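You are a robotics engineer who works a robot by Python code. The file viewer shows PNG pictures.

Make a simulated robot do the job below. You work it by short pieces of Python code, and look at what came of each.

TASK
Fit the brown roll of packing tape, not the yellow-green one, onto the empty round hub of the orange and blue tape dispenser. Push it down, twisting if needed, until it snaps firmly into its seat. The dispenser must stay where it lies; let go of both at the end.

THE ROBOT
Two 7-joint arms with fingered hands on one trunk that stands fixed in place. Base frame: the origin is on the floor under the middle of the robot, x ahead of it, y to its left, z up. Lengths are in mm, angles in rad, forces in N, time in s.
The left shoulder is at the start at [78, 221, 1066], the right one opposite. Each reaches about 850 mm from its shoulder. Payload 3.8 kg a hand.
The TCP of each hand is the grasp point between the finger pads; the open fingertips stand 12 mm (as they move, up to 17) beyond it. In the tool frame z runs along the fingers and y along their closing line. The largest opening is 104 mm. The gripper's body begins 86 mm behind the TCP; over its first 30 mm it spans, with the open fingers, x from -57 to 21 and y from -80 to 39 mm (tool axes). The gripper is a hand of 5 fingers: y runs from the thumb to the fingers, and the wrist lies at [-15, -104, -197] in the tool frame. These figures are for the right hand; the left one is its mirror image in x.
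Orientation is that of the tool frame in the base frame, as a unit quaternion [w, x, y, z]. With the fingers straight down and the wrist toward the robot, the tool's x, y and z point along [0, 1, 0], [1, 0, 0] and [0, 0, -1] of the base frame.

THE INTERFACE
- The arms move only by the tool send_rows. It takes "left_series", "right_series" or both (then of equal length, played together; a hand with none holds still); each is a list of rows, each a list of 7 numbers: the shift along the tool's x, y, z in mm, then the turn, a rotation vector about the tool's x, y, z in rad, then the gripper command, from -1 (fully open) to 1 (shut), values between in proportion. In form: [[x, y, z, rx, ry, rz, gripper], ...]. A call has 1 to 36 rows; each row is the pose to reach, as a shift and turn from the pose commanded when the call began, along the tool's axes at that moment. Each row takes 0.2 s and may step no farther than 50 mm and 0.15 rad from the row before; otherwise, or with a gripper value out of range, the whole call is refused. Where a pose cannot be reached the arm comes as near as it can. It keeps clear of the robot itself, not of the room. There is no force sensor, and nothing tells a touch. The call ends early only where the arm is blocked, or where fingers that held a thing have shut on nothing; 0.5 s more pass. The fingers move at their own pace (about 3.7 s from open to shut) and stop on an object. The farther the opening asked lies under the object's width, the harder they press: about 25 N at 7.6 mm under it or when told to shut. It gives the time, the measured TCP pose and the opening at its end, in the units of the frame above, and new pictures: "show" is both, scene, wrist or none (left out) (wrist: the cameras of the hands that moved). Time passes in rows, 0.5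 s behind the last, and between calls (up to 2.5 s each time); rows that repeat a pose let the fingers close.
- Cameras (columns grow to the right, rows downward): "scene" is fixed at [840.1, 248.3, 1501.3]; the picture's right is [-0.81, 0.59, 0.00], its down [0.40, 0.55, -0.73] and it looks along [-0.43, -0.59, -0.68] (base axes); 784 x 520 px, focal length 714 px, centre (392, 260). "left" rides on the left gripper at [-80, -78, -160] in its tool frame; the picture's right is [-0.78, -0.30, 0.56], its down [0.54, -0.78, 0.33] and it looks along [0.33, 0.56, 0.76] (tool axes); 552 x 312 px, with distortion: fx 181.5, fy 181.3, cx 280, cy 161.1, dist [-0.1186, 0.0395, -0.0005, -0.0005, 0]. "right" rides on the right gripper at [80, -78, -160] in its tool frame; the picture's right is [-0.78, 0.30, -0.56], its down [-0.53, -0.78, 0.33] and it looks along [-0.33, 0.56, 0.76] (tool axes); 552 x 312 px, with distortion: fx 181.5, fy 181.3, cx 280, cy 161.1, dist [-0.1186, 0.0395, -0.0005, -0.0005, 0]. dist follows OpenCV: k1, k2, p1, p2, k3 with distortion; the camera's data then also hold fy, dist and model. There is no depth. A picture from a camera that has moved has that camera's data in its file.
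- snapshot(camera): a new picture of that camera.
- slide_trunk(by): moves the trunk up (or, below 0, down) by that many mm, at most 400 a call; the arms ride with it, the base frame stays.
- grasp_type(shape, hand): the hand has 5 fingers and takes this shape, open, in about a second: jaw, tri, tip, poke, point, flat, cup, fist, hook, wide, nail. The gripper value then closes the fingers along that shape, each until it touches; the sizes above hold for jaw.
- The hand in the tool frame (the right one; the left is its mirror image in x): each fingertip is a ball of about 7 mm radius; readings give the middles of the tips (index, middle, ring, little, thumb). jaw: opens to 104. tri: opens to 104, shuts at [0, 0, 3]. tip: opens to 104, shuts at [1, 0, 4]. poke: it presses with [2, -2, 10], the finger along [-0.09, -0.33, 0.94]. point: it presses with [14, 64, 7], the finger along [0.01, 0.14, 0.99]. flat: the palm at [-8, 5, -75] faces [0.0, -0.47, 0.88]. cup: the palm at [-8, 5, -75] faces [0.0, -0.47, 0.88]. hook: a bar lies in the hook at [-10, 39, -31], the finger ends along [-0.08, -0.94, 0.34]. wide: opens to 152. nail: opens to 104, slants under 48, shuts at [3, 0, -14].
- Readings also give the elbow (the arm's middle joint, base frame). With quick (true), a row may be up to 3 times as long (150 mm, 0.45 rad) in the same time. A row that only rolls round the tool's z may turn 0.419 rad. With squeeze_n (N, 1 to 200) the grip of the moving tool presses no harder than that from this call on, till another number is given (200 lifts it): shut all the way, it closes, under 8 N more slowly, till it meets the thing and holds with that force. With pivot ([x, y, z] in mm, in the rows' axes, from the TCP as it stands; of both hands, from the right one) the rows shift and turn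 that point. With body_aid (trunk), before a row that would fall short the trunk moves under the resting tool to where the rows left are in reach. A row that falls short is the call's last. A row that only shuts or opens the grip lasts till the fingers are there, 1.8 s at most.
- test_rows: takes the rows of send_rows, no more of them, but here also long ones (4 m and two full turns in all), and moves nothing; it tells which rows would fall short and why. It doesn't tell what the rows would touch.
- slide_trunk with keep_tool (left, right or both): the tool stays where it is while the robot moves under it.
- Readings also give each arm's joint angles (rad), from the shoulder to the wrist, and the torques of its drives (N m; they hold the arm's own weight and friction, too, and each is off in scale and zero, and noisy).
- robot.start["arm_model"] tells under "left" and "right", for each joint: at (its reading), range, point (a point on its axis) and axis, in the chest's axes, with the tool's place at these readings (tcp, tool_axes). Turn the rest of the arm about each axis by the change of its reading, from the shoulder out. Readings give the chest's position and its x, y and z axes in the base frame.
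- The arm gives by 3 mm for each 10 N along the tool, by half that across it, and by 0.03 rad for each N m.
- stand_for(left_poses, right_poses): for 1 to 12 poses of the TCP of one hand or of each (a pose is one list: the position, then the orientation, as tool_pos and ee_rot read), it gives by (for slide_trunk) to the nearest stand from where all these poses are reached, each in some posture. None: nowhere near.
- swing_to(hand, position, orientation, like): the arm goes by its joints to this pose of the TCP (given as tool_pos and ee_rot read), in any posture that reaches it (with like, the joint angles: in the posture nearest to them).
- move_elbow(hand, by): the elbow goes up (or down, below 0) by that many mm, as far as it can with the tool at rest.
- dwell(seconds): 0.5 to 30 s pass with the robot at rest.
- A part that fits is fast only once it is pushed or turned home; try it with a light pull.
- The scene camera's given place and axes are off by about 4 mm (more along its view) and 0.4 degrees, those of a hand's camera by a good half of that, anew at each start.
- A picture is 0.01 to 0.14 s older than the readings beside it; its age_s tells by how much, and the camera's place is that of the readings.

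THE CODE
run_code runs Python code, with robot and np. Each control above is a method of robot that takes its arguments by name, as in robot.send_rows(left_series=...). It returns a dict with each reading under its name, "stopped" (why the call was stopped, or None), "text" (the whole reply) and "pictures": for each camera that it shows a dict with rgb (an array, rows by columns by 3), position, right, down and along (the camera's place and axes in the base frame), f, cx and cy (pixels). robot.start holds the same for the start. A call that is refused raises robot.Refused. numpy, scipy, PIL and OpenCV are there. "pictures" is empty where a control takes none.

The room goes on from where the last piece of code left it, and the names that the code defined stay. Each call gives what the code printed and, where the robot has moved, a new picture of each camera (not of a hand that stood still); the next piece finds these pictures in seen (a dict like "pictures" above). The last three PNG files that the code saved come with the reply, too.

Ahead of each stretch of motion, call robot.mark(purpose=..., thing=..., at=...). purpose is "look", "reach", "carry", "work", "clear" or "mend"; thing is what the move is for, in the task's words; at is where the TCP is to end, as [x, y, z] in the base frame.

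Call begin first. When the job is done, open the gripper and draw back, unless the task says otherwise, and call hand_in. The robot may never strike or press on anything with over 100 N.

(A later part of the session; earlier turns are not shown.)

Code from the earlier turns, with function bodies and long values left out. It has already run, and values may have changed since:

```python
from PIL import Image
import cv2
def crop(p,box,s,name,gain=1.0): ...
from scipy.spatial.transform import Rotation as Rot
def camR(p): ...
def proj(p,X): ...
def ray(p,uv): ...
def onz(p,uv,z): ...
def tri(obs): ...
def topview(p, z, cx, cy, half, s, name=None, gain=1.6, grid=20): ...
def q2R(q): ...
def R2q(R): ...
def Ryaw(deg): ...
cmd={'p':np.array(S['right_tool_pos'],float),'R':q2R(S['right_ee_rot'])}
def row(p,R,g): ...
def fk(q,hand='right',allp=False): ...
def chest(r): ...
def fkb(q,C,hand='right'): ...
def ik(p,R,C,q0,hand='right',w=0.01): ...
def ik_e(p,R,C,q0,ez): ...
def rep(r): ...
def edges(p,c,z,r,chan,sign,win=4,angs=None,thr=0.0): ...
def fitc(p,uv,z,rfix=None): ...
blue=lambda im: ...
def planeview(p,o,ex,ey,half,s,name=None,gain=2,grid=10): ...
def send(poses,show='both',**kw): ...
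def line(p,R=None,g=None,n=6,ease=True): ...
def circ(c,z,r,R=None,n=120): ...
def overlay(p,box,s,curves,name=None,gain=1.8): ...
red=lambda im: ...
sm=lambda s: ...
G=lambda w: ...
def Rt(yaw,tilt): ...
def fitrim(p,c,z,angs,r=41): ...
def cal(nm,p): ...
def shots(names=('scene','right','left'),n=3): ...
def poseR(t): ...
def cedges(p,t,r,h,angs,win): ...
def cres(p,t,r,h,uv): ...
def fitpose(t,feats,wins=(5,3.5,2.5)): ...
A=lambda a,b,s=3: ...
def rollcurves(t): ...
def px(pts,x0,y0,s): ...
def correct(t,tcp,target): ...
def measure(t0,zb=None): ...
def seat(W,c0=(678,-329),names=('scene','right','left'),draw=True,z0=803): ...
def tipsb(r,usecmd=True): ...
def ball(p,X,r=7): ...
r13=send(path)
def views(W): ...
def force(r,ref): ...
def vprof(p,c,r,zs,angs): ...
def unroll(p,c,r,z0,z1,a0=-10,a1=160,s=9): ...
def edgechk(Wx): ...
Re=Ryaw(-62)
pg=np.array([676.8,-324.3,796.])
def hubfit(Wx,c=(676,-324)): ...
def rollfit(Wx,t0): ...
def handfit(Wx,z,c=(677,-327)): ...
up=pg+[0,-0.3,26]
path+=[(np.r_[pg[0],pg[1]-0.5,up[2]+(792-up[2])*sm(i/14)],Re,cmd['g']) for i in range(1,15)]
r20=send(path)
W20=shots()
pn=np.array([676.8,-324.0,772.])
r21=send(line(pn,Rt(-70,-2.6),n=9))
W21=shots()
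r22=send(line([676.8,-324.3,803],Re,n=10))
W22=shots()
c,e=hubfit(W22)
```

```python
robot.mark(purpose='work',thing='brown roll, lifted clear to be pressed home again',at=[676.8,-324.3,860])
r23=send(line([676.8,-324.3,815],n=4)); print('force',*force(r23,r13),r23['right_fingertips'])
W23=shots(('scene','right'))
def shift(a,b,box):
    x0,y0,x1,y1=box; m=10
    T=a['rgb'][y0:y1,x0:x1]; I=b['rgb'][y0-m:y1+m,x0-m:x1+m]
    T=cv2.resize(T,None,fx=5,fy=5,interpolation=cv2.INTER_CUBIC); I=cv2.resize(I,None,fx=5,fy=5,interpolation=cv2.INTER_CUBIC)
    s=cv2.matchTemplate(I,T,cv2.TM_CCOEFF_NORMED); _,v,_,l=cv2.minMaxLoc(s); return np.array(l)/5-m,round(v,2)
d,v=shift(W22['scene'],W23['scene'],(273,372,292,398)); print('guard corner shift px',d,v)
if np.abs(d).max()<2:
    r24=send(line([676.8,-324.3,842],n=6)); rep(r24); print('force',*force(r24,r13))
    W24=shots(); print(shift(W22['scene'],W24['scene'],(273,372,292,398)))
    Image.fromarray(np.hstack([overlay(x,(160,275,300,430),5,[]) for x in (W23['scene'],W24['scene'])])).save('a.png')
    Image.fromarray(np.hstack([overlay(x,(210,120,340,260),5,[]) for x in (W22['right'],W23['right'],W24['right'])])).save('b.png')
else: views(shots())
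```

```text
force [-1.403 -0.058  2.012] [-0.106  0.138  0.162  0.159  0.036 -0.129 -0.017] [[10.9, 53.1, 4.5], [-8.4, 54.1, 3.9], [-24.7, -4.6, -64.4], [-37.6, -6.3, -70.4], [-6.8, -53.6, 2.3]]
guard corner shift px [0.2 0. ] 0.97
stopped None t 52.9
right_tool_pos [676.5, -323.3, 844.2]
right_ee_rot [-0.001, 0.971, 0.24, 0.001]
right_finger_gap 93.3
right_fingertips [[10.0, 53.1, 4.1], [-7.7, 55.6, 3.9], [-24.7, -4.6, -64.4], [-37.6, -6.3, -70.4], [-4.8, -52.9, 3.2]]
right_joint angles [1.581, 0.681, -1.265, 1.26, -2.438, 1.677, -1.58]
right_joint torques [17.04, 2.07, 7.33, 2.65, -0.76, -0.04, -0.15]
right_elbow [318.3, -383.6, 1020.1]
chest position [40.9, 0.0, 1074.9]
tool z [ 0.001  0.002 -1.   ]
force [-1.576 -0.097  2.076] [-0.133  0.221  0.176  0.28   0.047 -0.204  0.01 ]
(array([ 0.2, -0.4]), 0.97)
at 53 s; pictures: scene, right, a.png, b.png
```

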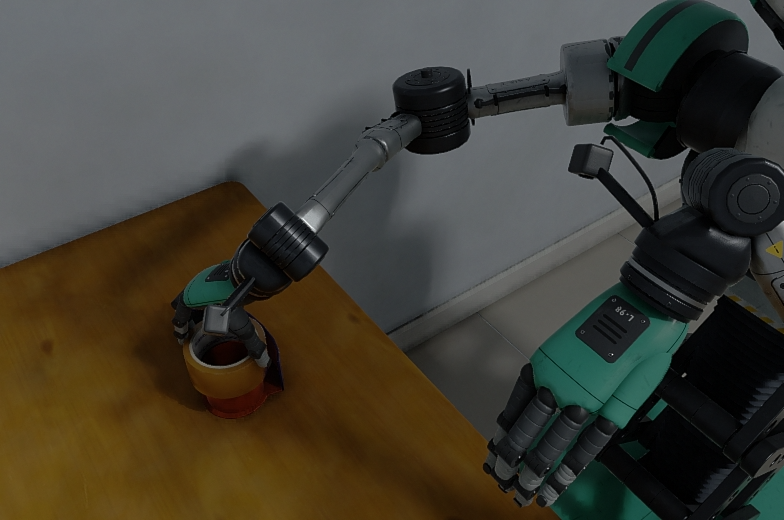

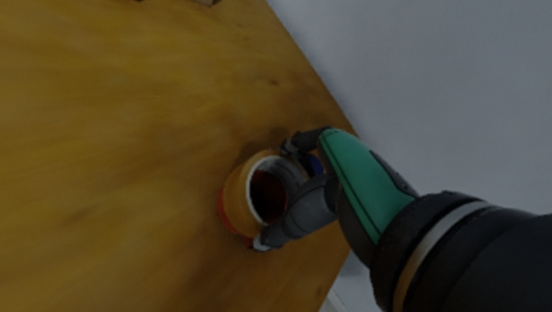

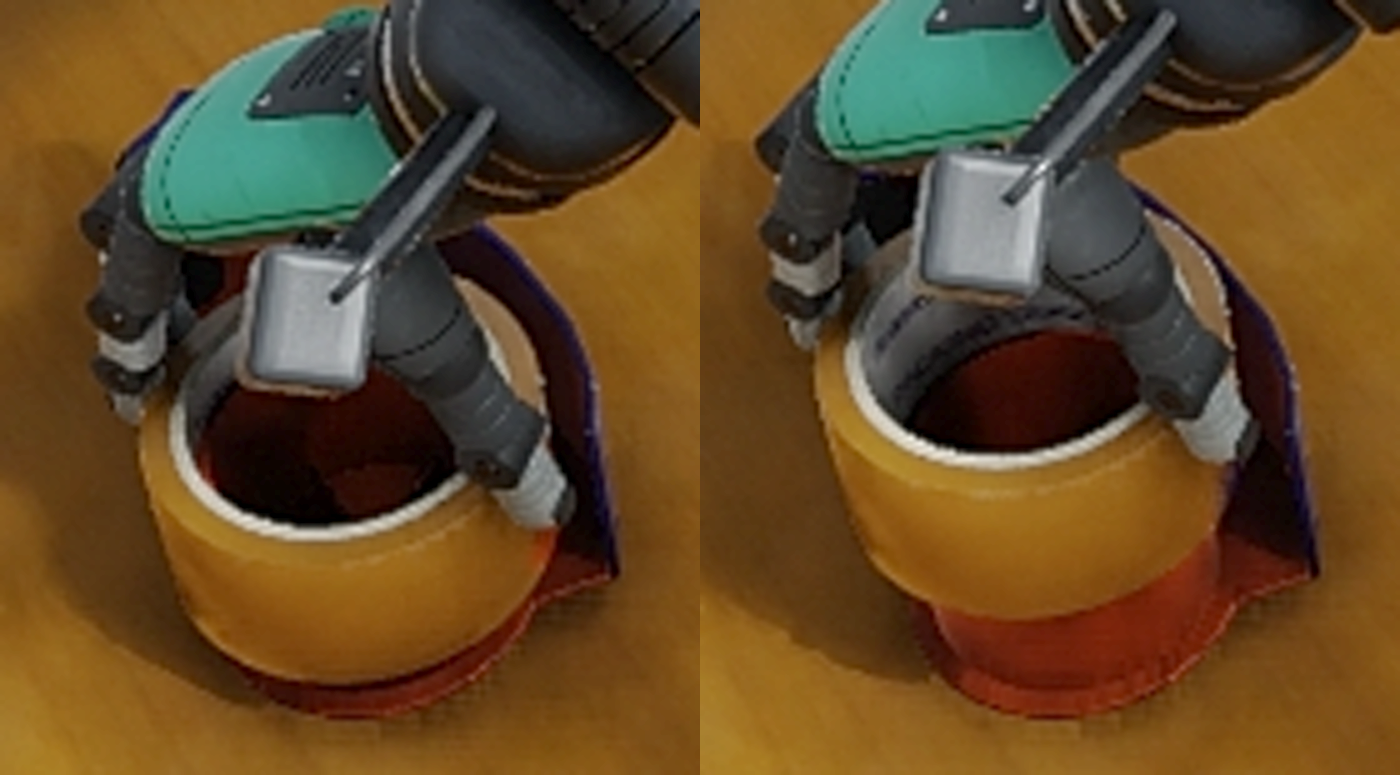

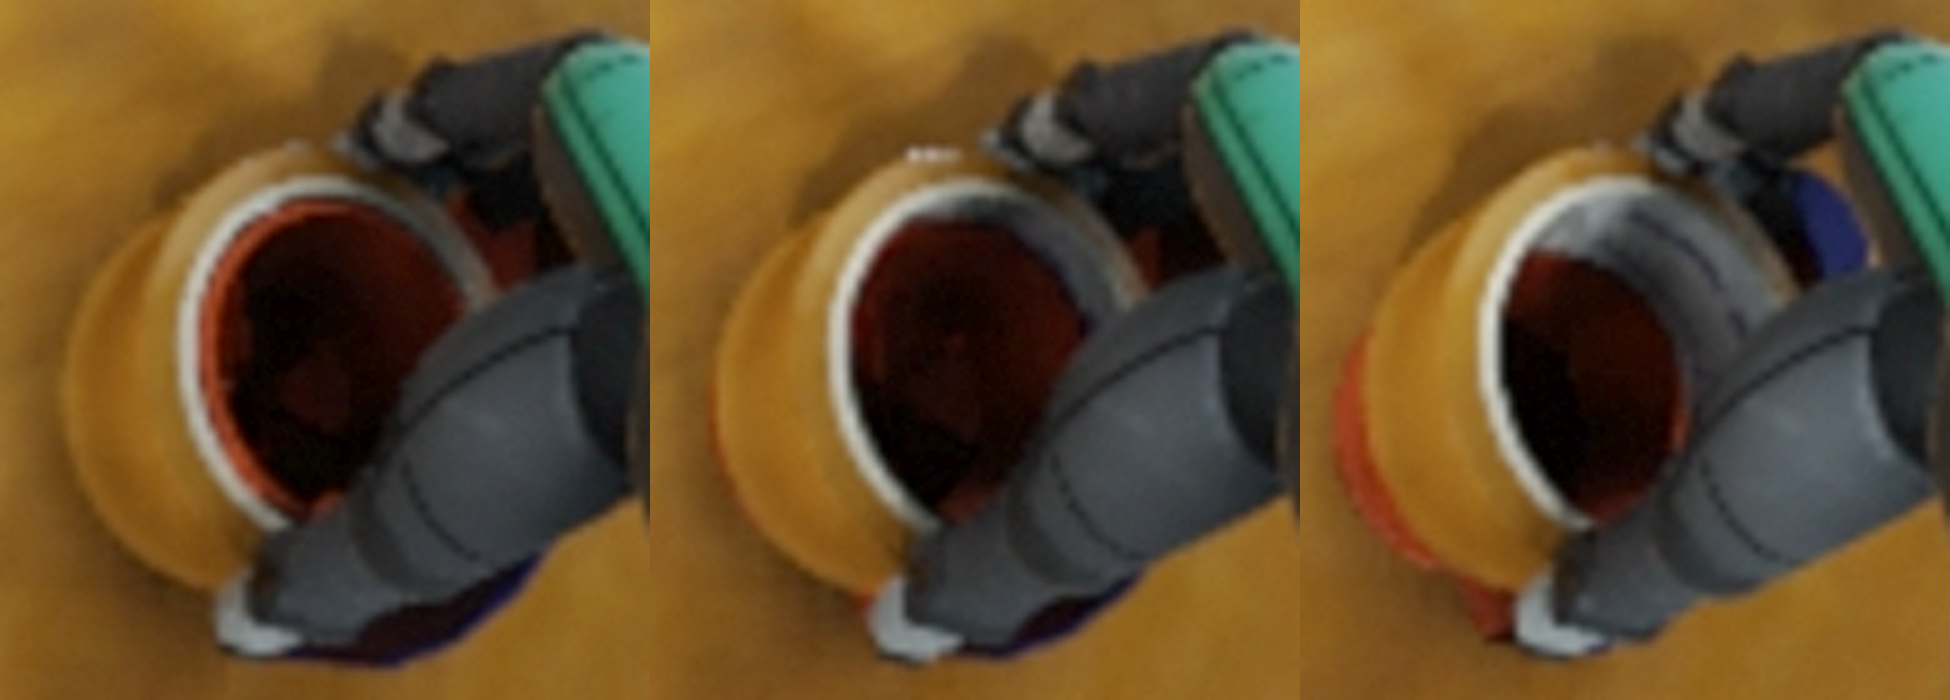

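```python
r25=send(line([676.8,-324.3,862],n=5)); rep(r25); print('force',*force(r25,r13))
def pose2(Wx,t0,draw=True):
    fs=[(Wx['scene'],41,0,A(-50,105,2)),(Wx['scene'],48.2,-48,A(0,150,2))]
    fr=[(Wx['right'],41,0,A(-75,100,2)),(Wx['right'],48.2,-48,A(10,95,2))]
    fl=[(Wx['left'],41,0,np.r_[A(20,100),A(140,200)]),(Wx['left'],48.2,-48,A(100,190))]
    o=[]
    for f in (fs,fr,fs+fl):
        t,res=fitpose(np.array(t0)+([0,-3,2,0,0] if f is fr else 0),f,wins=(2.5,2,2)); print(t,'bottom',t[:3]+poseR(t)@[0,0,-48],res); o.append(t)
    if draw:
        overlay(Wx['scene'],(150,280,310,430),6,rollcurves(t),'a.png');overlay(Wx['right'],(200,120,340,260),7,rollcurves(o[1]),'b.png');overlay(Wx['left'],(412,0,552,110),7,rollcurves(t),'c.png')
    return o
W25=shots()
o24=pose2(W24,[676,-324,847,0,0],False); o25=pose2(W25,[676,-324,867,0,0])
print(shift(W22['scene'],W25['scene'],(273,372,292,398)))
```

```text
stopped None t 54.4
right_tool_pos [675.0, -325.2, 862.8]
right_ee_rot [-0.001, 0.971, 0.24, 0.001]
right_finger_gap 94.7
right_fingertips [[10.0, 53.1, 4.1], [-7.1, 54.7, 3.3], [-24.7, -4.6, -64.4], [-37.6, -6.3, -70.4], [-5.8, -53.9, 3.1]]
right_joint angles [1.611, 0.686, -1.258, 1.269, -2.428, 1.705, -1.597]
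right_joint torques [16.82, 1.54, 7.42, 2.67, -0.74, -0.2, -0.17]
right_elbow [316.6, -383.0, 1025.0]
chest position [40.8, 0.0, 1074.9]
tool z [ 0.001  0.002 -1.   ]
force [-0.588  0.447  1.415] [-0.187  0.151  0.305  0.184 -0.004 -0.124 -0.044]
[ 674.519 -327.938  842.529   -0.009   -0.033] bottom [ 676.115 -328.348  794.557] [(78, 0.02, 0.18), (74, -0.02, 0.21)]
[ 677.853 -329.593  843.884   -0.001   -0.037] bottom [ 679.612 -329.664  795.917] [(88, 0.03, 0.24), (43, -0.04, 0.17)]
[ 675.764 -322.669  849.106   -0.011   -0.018] bottom [ 676.643 -323.194  801.116] [(78, -0.06, 0.18), (70, 0.0, 0.32), (34, -0.14, 0.59), (29, 0.88, 1.01)]
[ 673.644 -327.958  862.279   -0.015   -0.019] bottom [ 674.558 -328.693  814.294] [(78, -0.02, 0.17), (74, 0.02, 0.29)]
[ 674.961 -330.699  861.239   -0.004   -0.025] bottom [ 676.159 -330.905  813.254] [(88, 0.0, 0.21), (43, -0.03, 0.25)]
[ 674.525 -324.051  866.906   -0.022   -0.015] bottom [ 675.231 -325.114  818.923] [(78, -0.07, 0.18), (72, -0.11, 0.32), (32, 0.14, 0.37), (23, 0.75, 0.79)]
(array([ 0.2, -0.6]), 0.96)
at 54 s; pictures: scene, right, a.png, b.png, c.png
```

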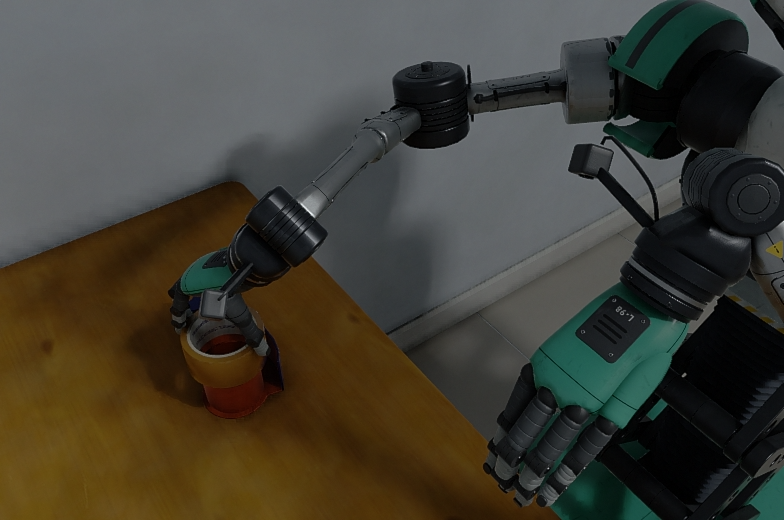

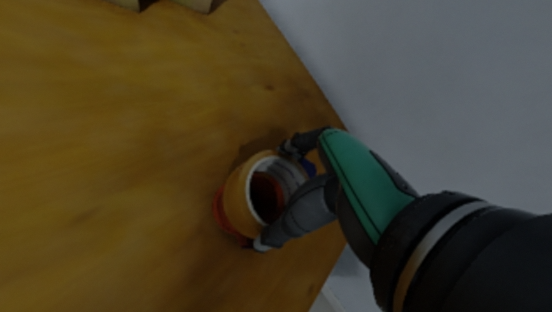

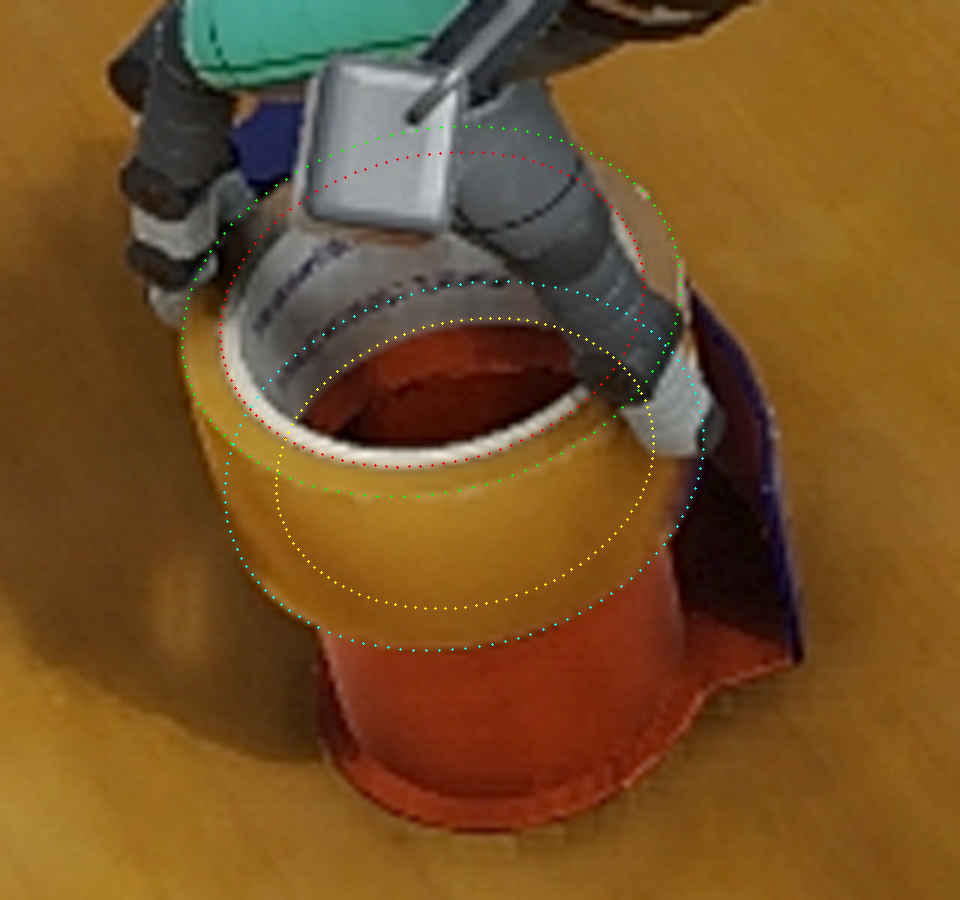

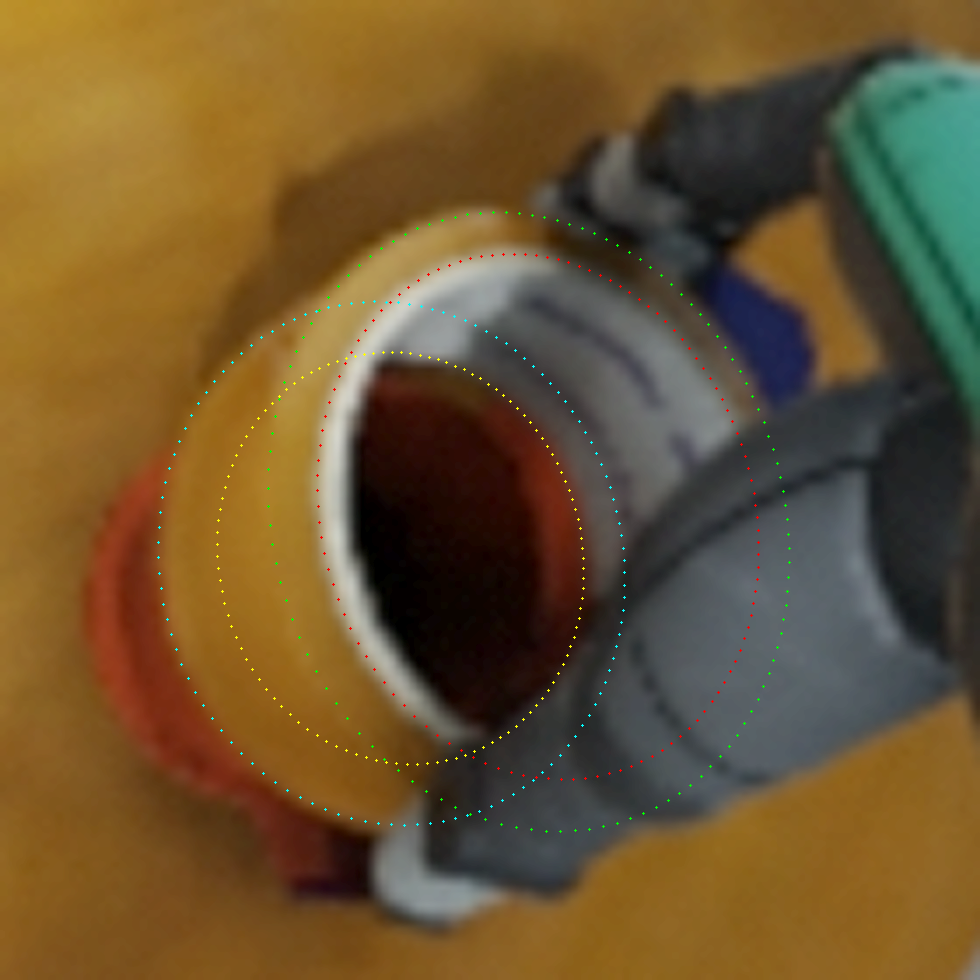

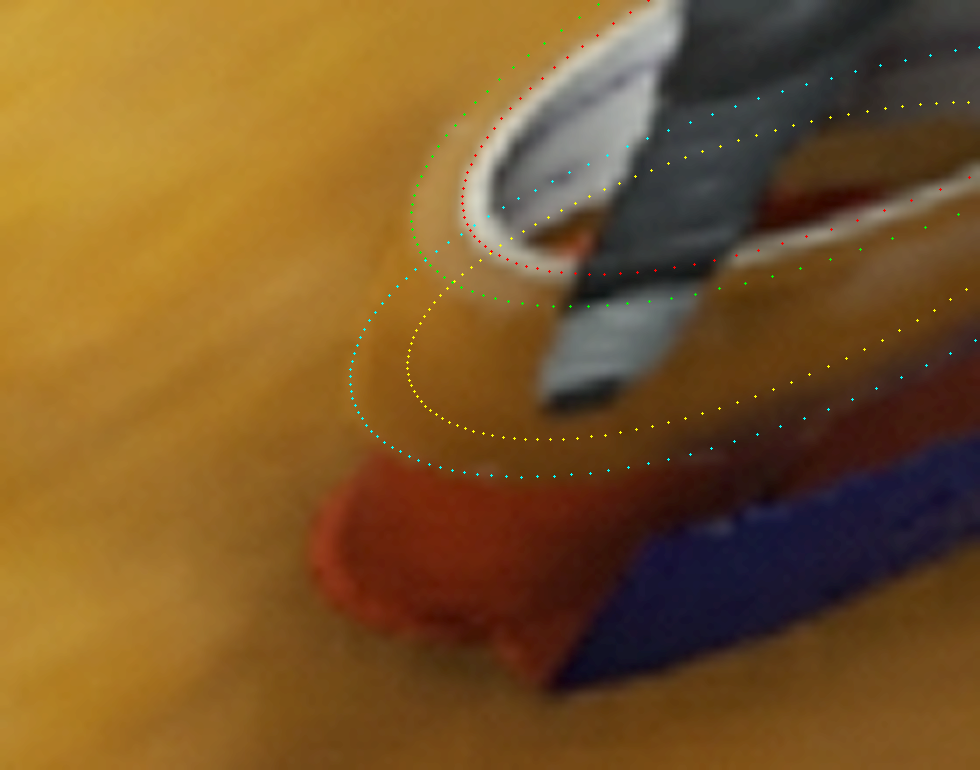

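```python
t=np.array([674.5,-324.3,866.9,-0.014,-0.019])
pn,Rn=correct(t,cmd['p'].copy(),[676.2,-324.9,812]); print(pn)
robot.mark(purpose='work',thing='brown roll, pressed home again',at=(pn+[0,0,-60]).tolist())
path=line(pn,Rn,n=3)+[(pn+[0,0,-22*i/7],Rn,cmd['g']) for i in range(1,8)]
r26=send(path); F,_=force(r26,r13); print(r26['right_tool_pos'],'force',F)
W26=shots(); o=pose2(W26,[676,-324,838,0,0])
if F[2]>-8:
    r27=send(line(pn+[0,0,-54],n=9)); rep(r27); print('force',*force(r27,r13))
    W27=shots(); views(W27)
    c,e=hubfit(W27); print('hub',c,round(e,2),'roll',*rollfit(W27,np.r_[c,807]),'| hand',*handfit(W27,809))
```

```text
[ 678.406 -324.831  855.058]
[678.8, -326.3, 832.8] force [-1.378  0.104  1.395]
[ 675.652 -324.439  837.542   -0.002   -0.086] bottom [ 679.783 -324.551  789.721] [(69, -0.08, 0.41), (74, -0.01, 0.29)]
[ 674.46  -331.614  830.726    0.011   -0.107] bottom [ 679.566 -331.072  783.001] [(81, 0.01, 0.36), (43, -0.07, 0.2)]
[ 675.484 -327.292  834.459    0.032   -0.066] bottom [ 678.639 -325.748  786.588] [(64, 0.04, 0.62), (74, 0.02, 0.3), (39, -0.42, 0.45), (29, 0.68, 0.74)]
stopped None t 59.2
right_tool_pos [678.5, -325.8, 801.3]
right_ee_rot [-0.008, 0.97, 0.243, -0.005]
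right_finger_gap 94.7
right_fingertips [[10.0, 53.1, 4.1], [-7.1, 54.7, 3.3], [-24.7, -4.6, -64.4], [-37.6, -6.3, -70.4], [-5.4, -54.3, 2.9]]
right_joint angles [1.531, 0.661, -1.292, 1.206, -2.44, 1.602, -1.566]
right_joint torques [17.11, 1.38, 7.13, 1.96, -0.75, -0.12, -0.17]
right_elbow [319.6, -376.7, 1004.1]
chest position [40.8, 0.0, 1074.9]
tool z [-0.014  0.013 -1.   ]
force [0.619 0.    1.002] [ 0.066 -0.167  0.024 -0.319  0.131  0.128 -0.081]
hub [ 677.793 -324.687] 0.11 roll [ 677.749 -323.183  807.   ] 0.1410978819079638 | hand [ 678.235 -327.884  810.167] [ 677.777 -328.224  805.528] 0.27 0.1
at 59 s; pictures: scene, right, a.png, b.png, c.png
```

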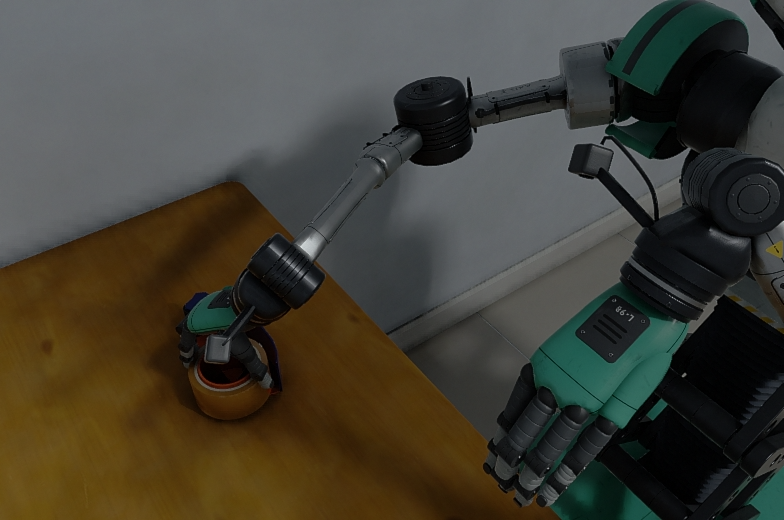

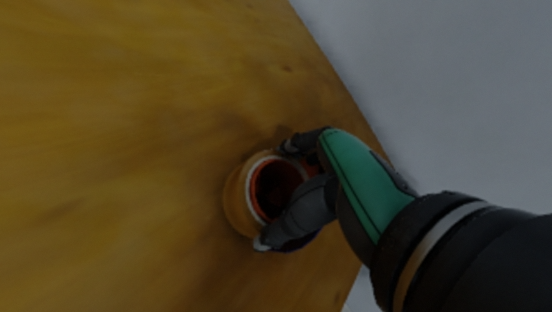

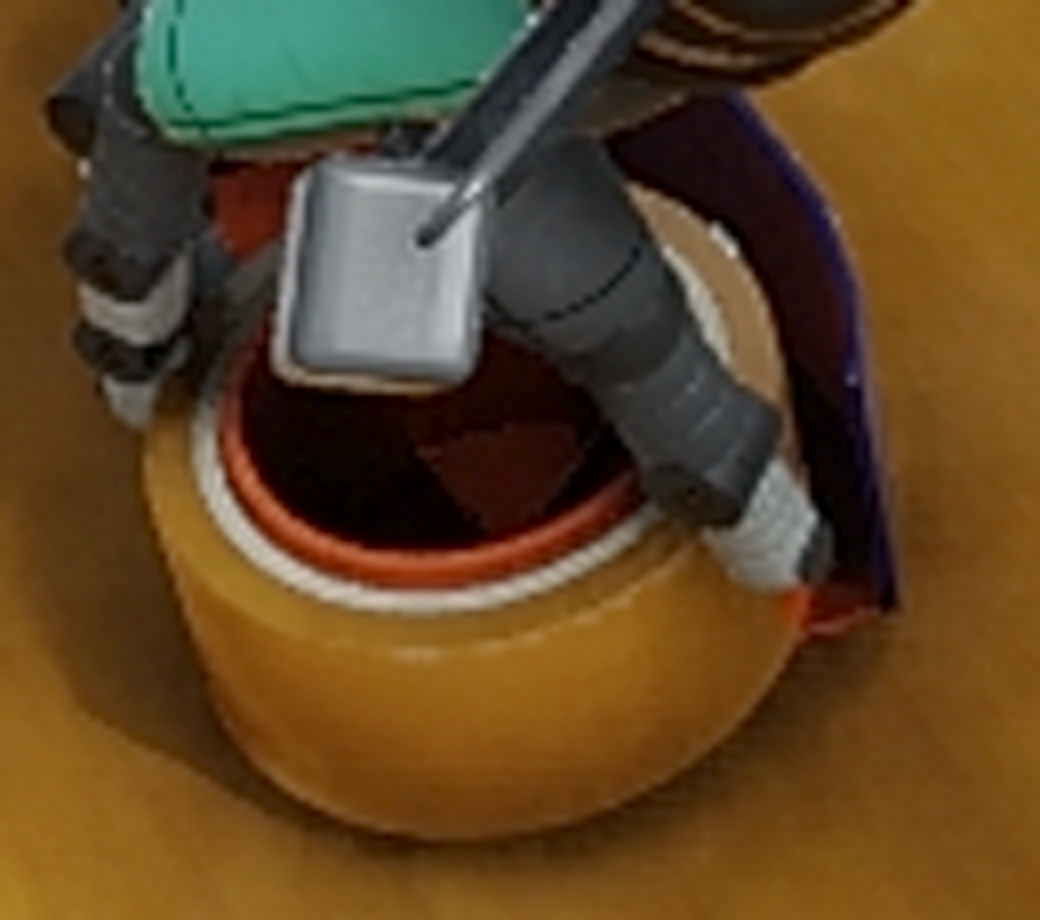

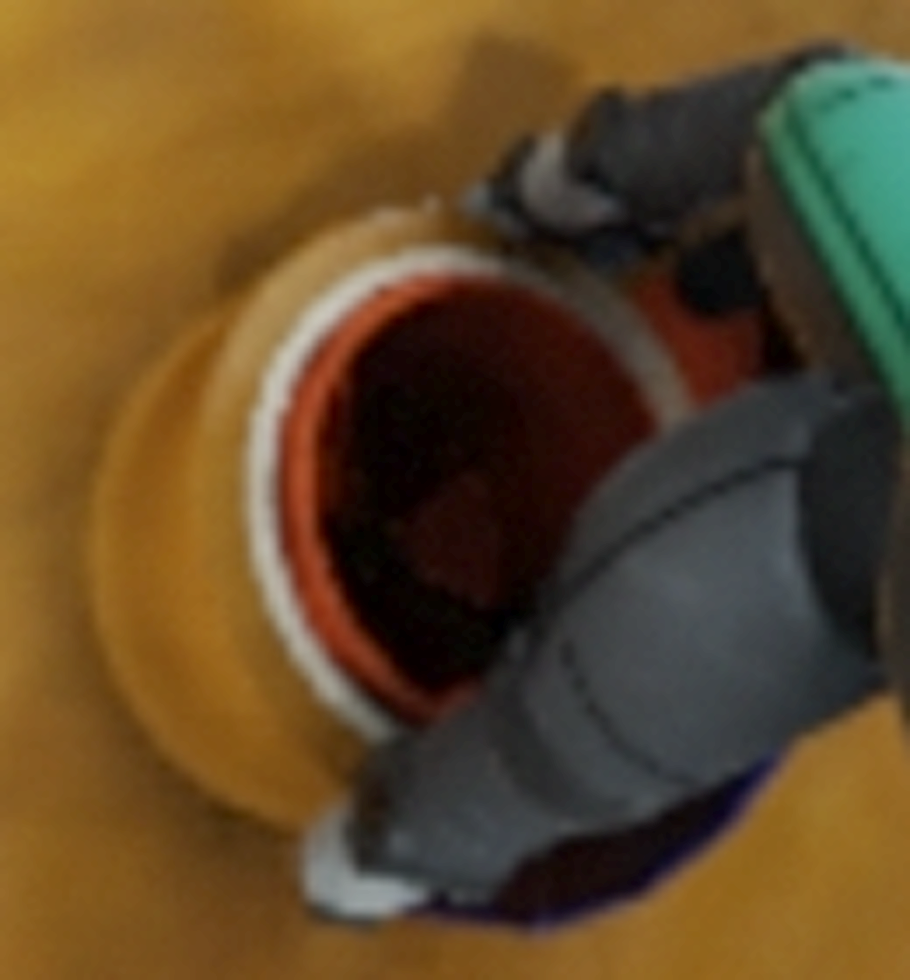

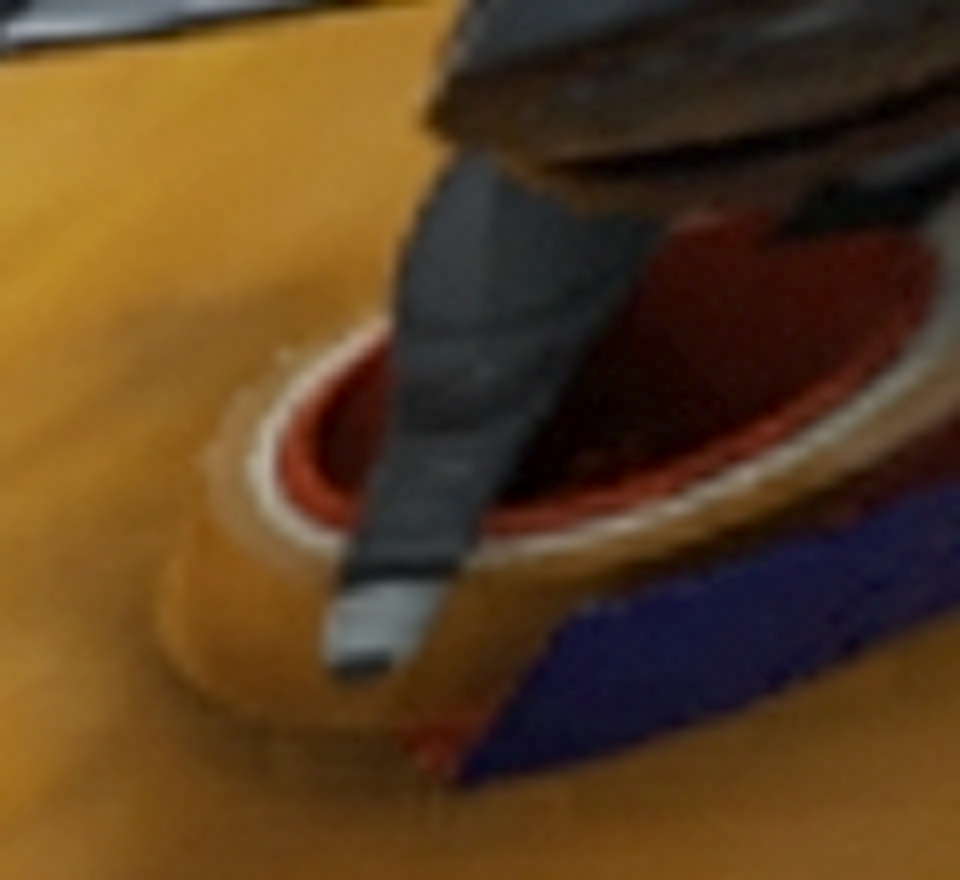

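```python
r28=send(line(cmd['p']+[0.3,0.3,-9],n=6)); rep(r28); print('force',*force(r28,r13),cmd['p'])
W28=shots(); views(W28)
c,e=hubfit(W28); print('hub',c,round(e,2),'roll',*rollfit(W28,np.r_[c,800]),'| hand',*handfit(W28,802))
```

```text
stopped None t 60.8
right_tool_pos [678.8, -323.5, 797.5]
right_ee_rot [-0.008, 0.97, 0.242, -0.004]
right_finger_gap 94.7
right_fingertips [[10.0, 53.6, 4.0], [-8.0, 55.0, 3.7], [-24.7, -4.6, -64.4], [-37.6, -6.3, -70.4], [-5.4, -54.3, 2.9]]
right_joint angles [1.522, 0.654, -1.297, 1.199, -2.447, 1.59, -1.557]
right_joint torques [13.0, 1.35, 5.12, 2.08, 0.25, 0.12, -0.25]
right_elbow [319.8, -375.4, 1001.8]
chest position [38.5, 1.3, 1074.3]
tool z [-0.012  0.014 -1.   ]
force [-2.034  0.586 -4.615] [ 0.04   0.089 -0.034  0.03   0.202 -0.123 -0.018] [ 678.706 -324.531  792.058]
hub [ 677.831 -324.539] 0.13 roll [ 678.111 -323.982  800.   ] 0.14991193654347867 | hand [ 679.099 -328.231  807.79 ] [ 679.613 -326.427  801.663] 0.13 0.12
at 61 s; pictures: scene, right, a.png, b.png, c.png
```

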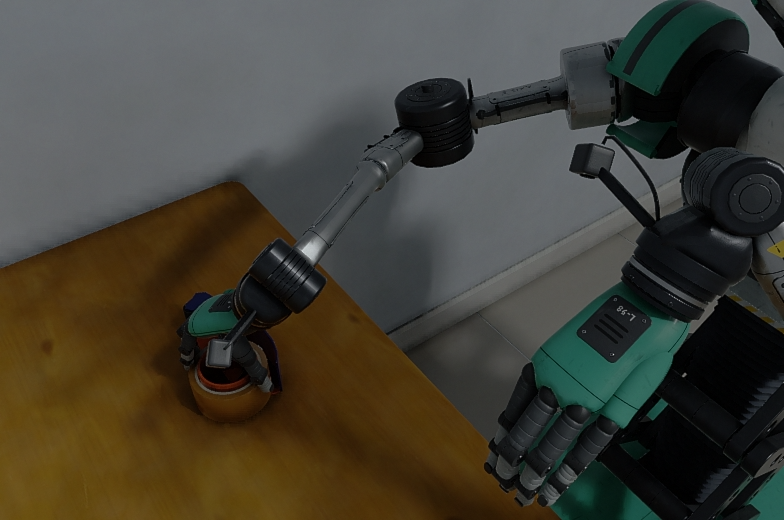

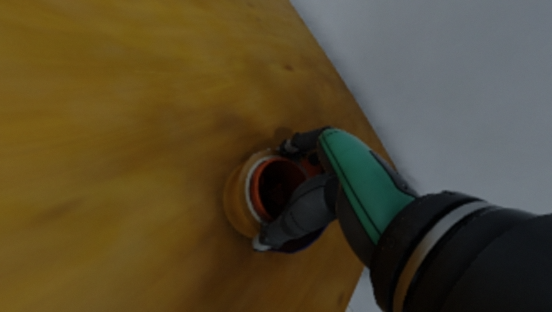

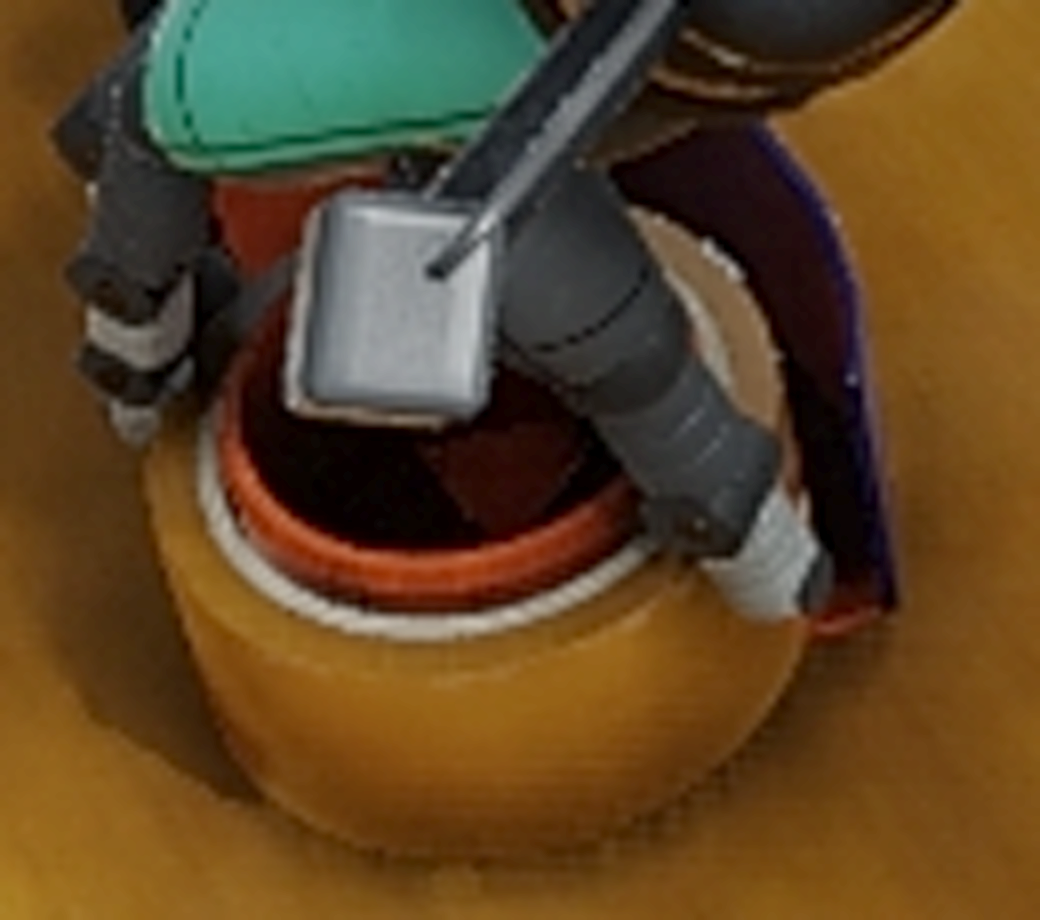

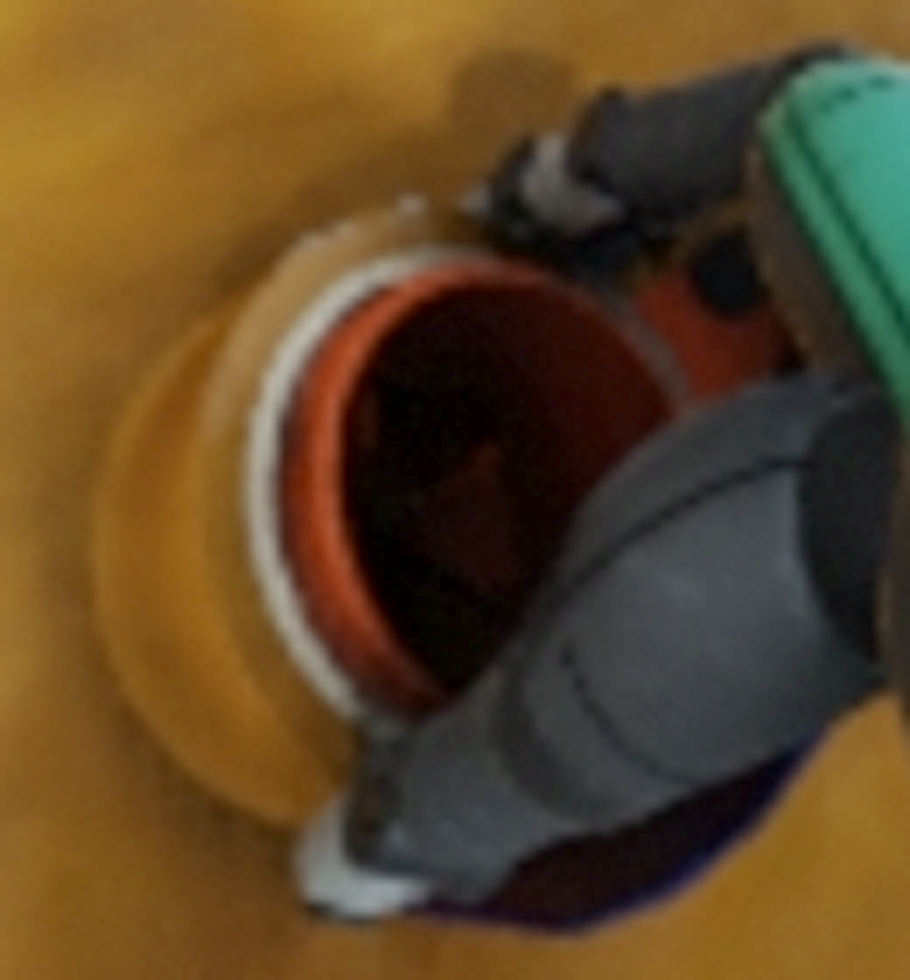

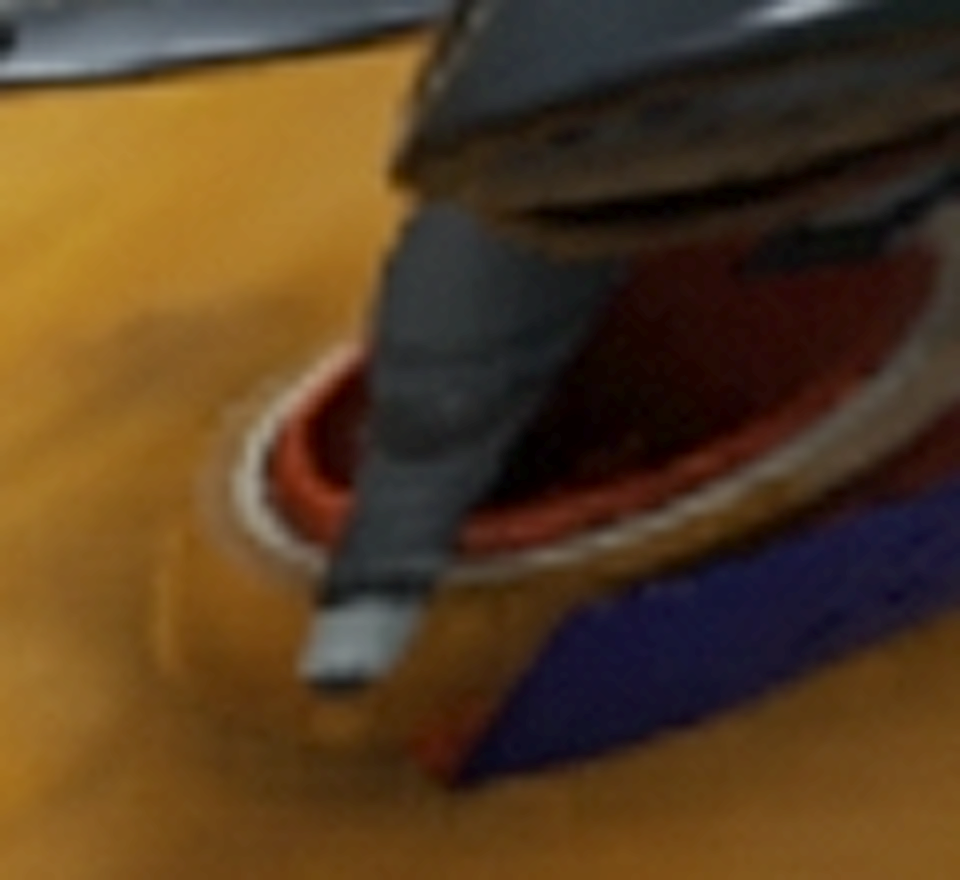

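```python
Rz=lambda d: Rot.from_euler('z',d,degrees=True).as_matrix()
Rseat=cmd['R'].copy(); pseat=cmd['p'].copy()
robot.mark(purpose='work',thing='brown roll, pushed and twisted into its seat',at=[678.3,-325.3,765])
r29=send(line(pseat+[-0.5,-0.9,1.5],Rz(-10)@Rseat,n=5)); rep(r29); print('force',*force(r29,r13),cmd['p'])
W29=shots(); views(W29)
c,e=hubfit(W29); print('hub',c,round(e,2),'roll',*rollfit(W29,np.r_[c,800]),'| hand',*handfit(W29,802))
print(shift(W28['scene'],W29['scene'],(273,372,292,398)))
```

```text
stopped None t 62.5
right_tool_pos [677.7, -323.8, 797.4]
right_ee_rot [-0.007, 0.988, 0.157, -0.005]
right_finger_gap 94.7
right_fingertips [[9.8, 52.6, 4.1], [-8.0, 55.0, 3.7], [-24.7, -4.6, -64.4], [-37.6, -6.3, -70.4], [-5.4, -54.3, 2.9]]
right_joint angles [1.538, 0.585, -1.293, 1.098, -2.45, 1.676, -1.445]
right_joint torques [14.86, 2.15, 5.3, 2.03, -0.43, 0.17, -0.14]
right_elbow [330.6, -358.6, 1005.1]
chest position [38.9, 1.4, 1074.2]
tool z [-0.012  0.012 -1.   ]
force [-1.756 -0.586 -1.994] [ 0.246  0.071 -0.669  0.231  0.03  -0.11   0.062] [ 678.206 -325.431  793.558]
hub [ 677.12  -324.838] 0.14 roll [ 676.98  -324.544  800.   ] 0.20316362795336573 | hand [ 676.824 -329.182  810.216] [ 676.846 -328.808  801.425] 0.25 0.12
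(array([0.4, 0. ]), 0.98)
at 62 s; pictures: scene, right, a.png, b.png, c.png
```

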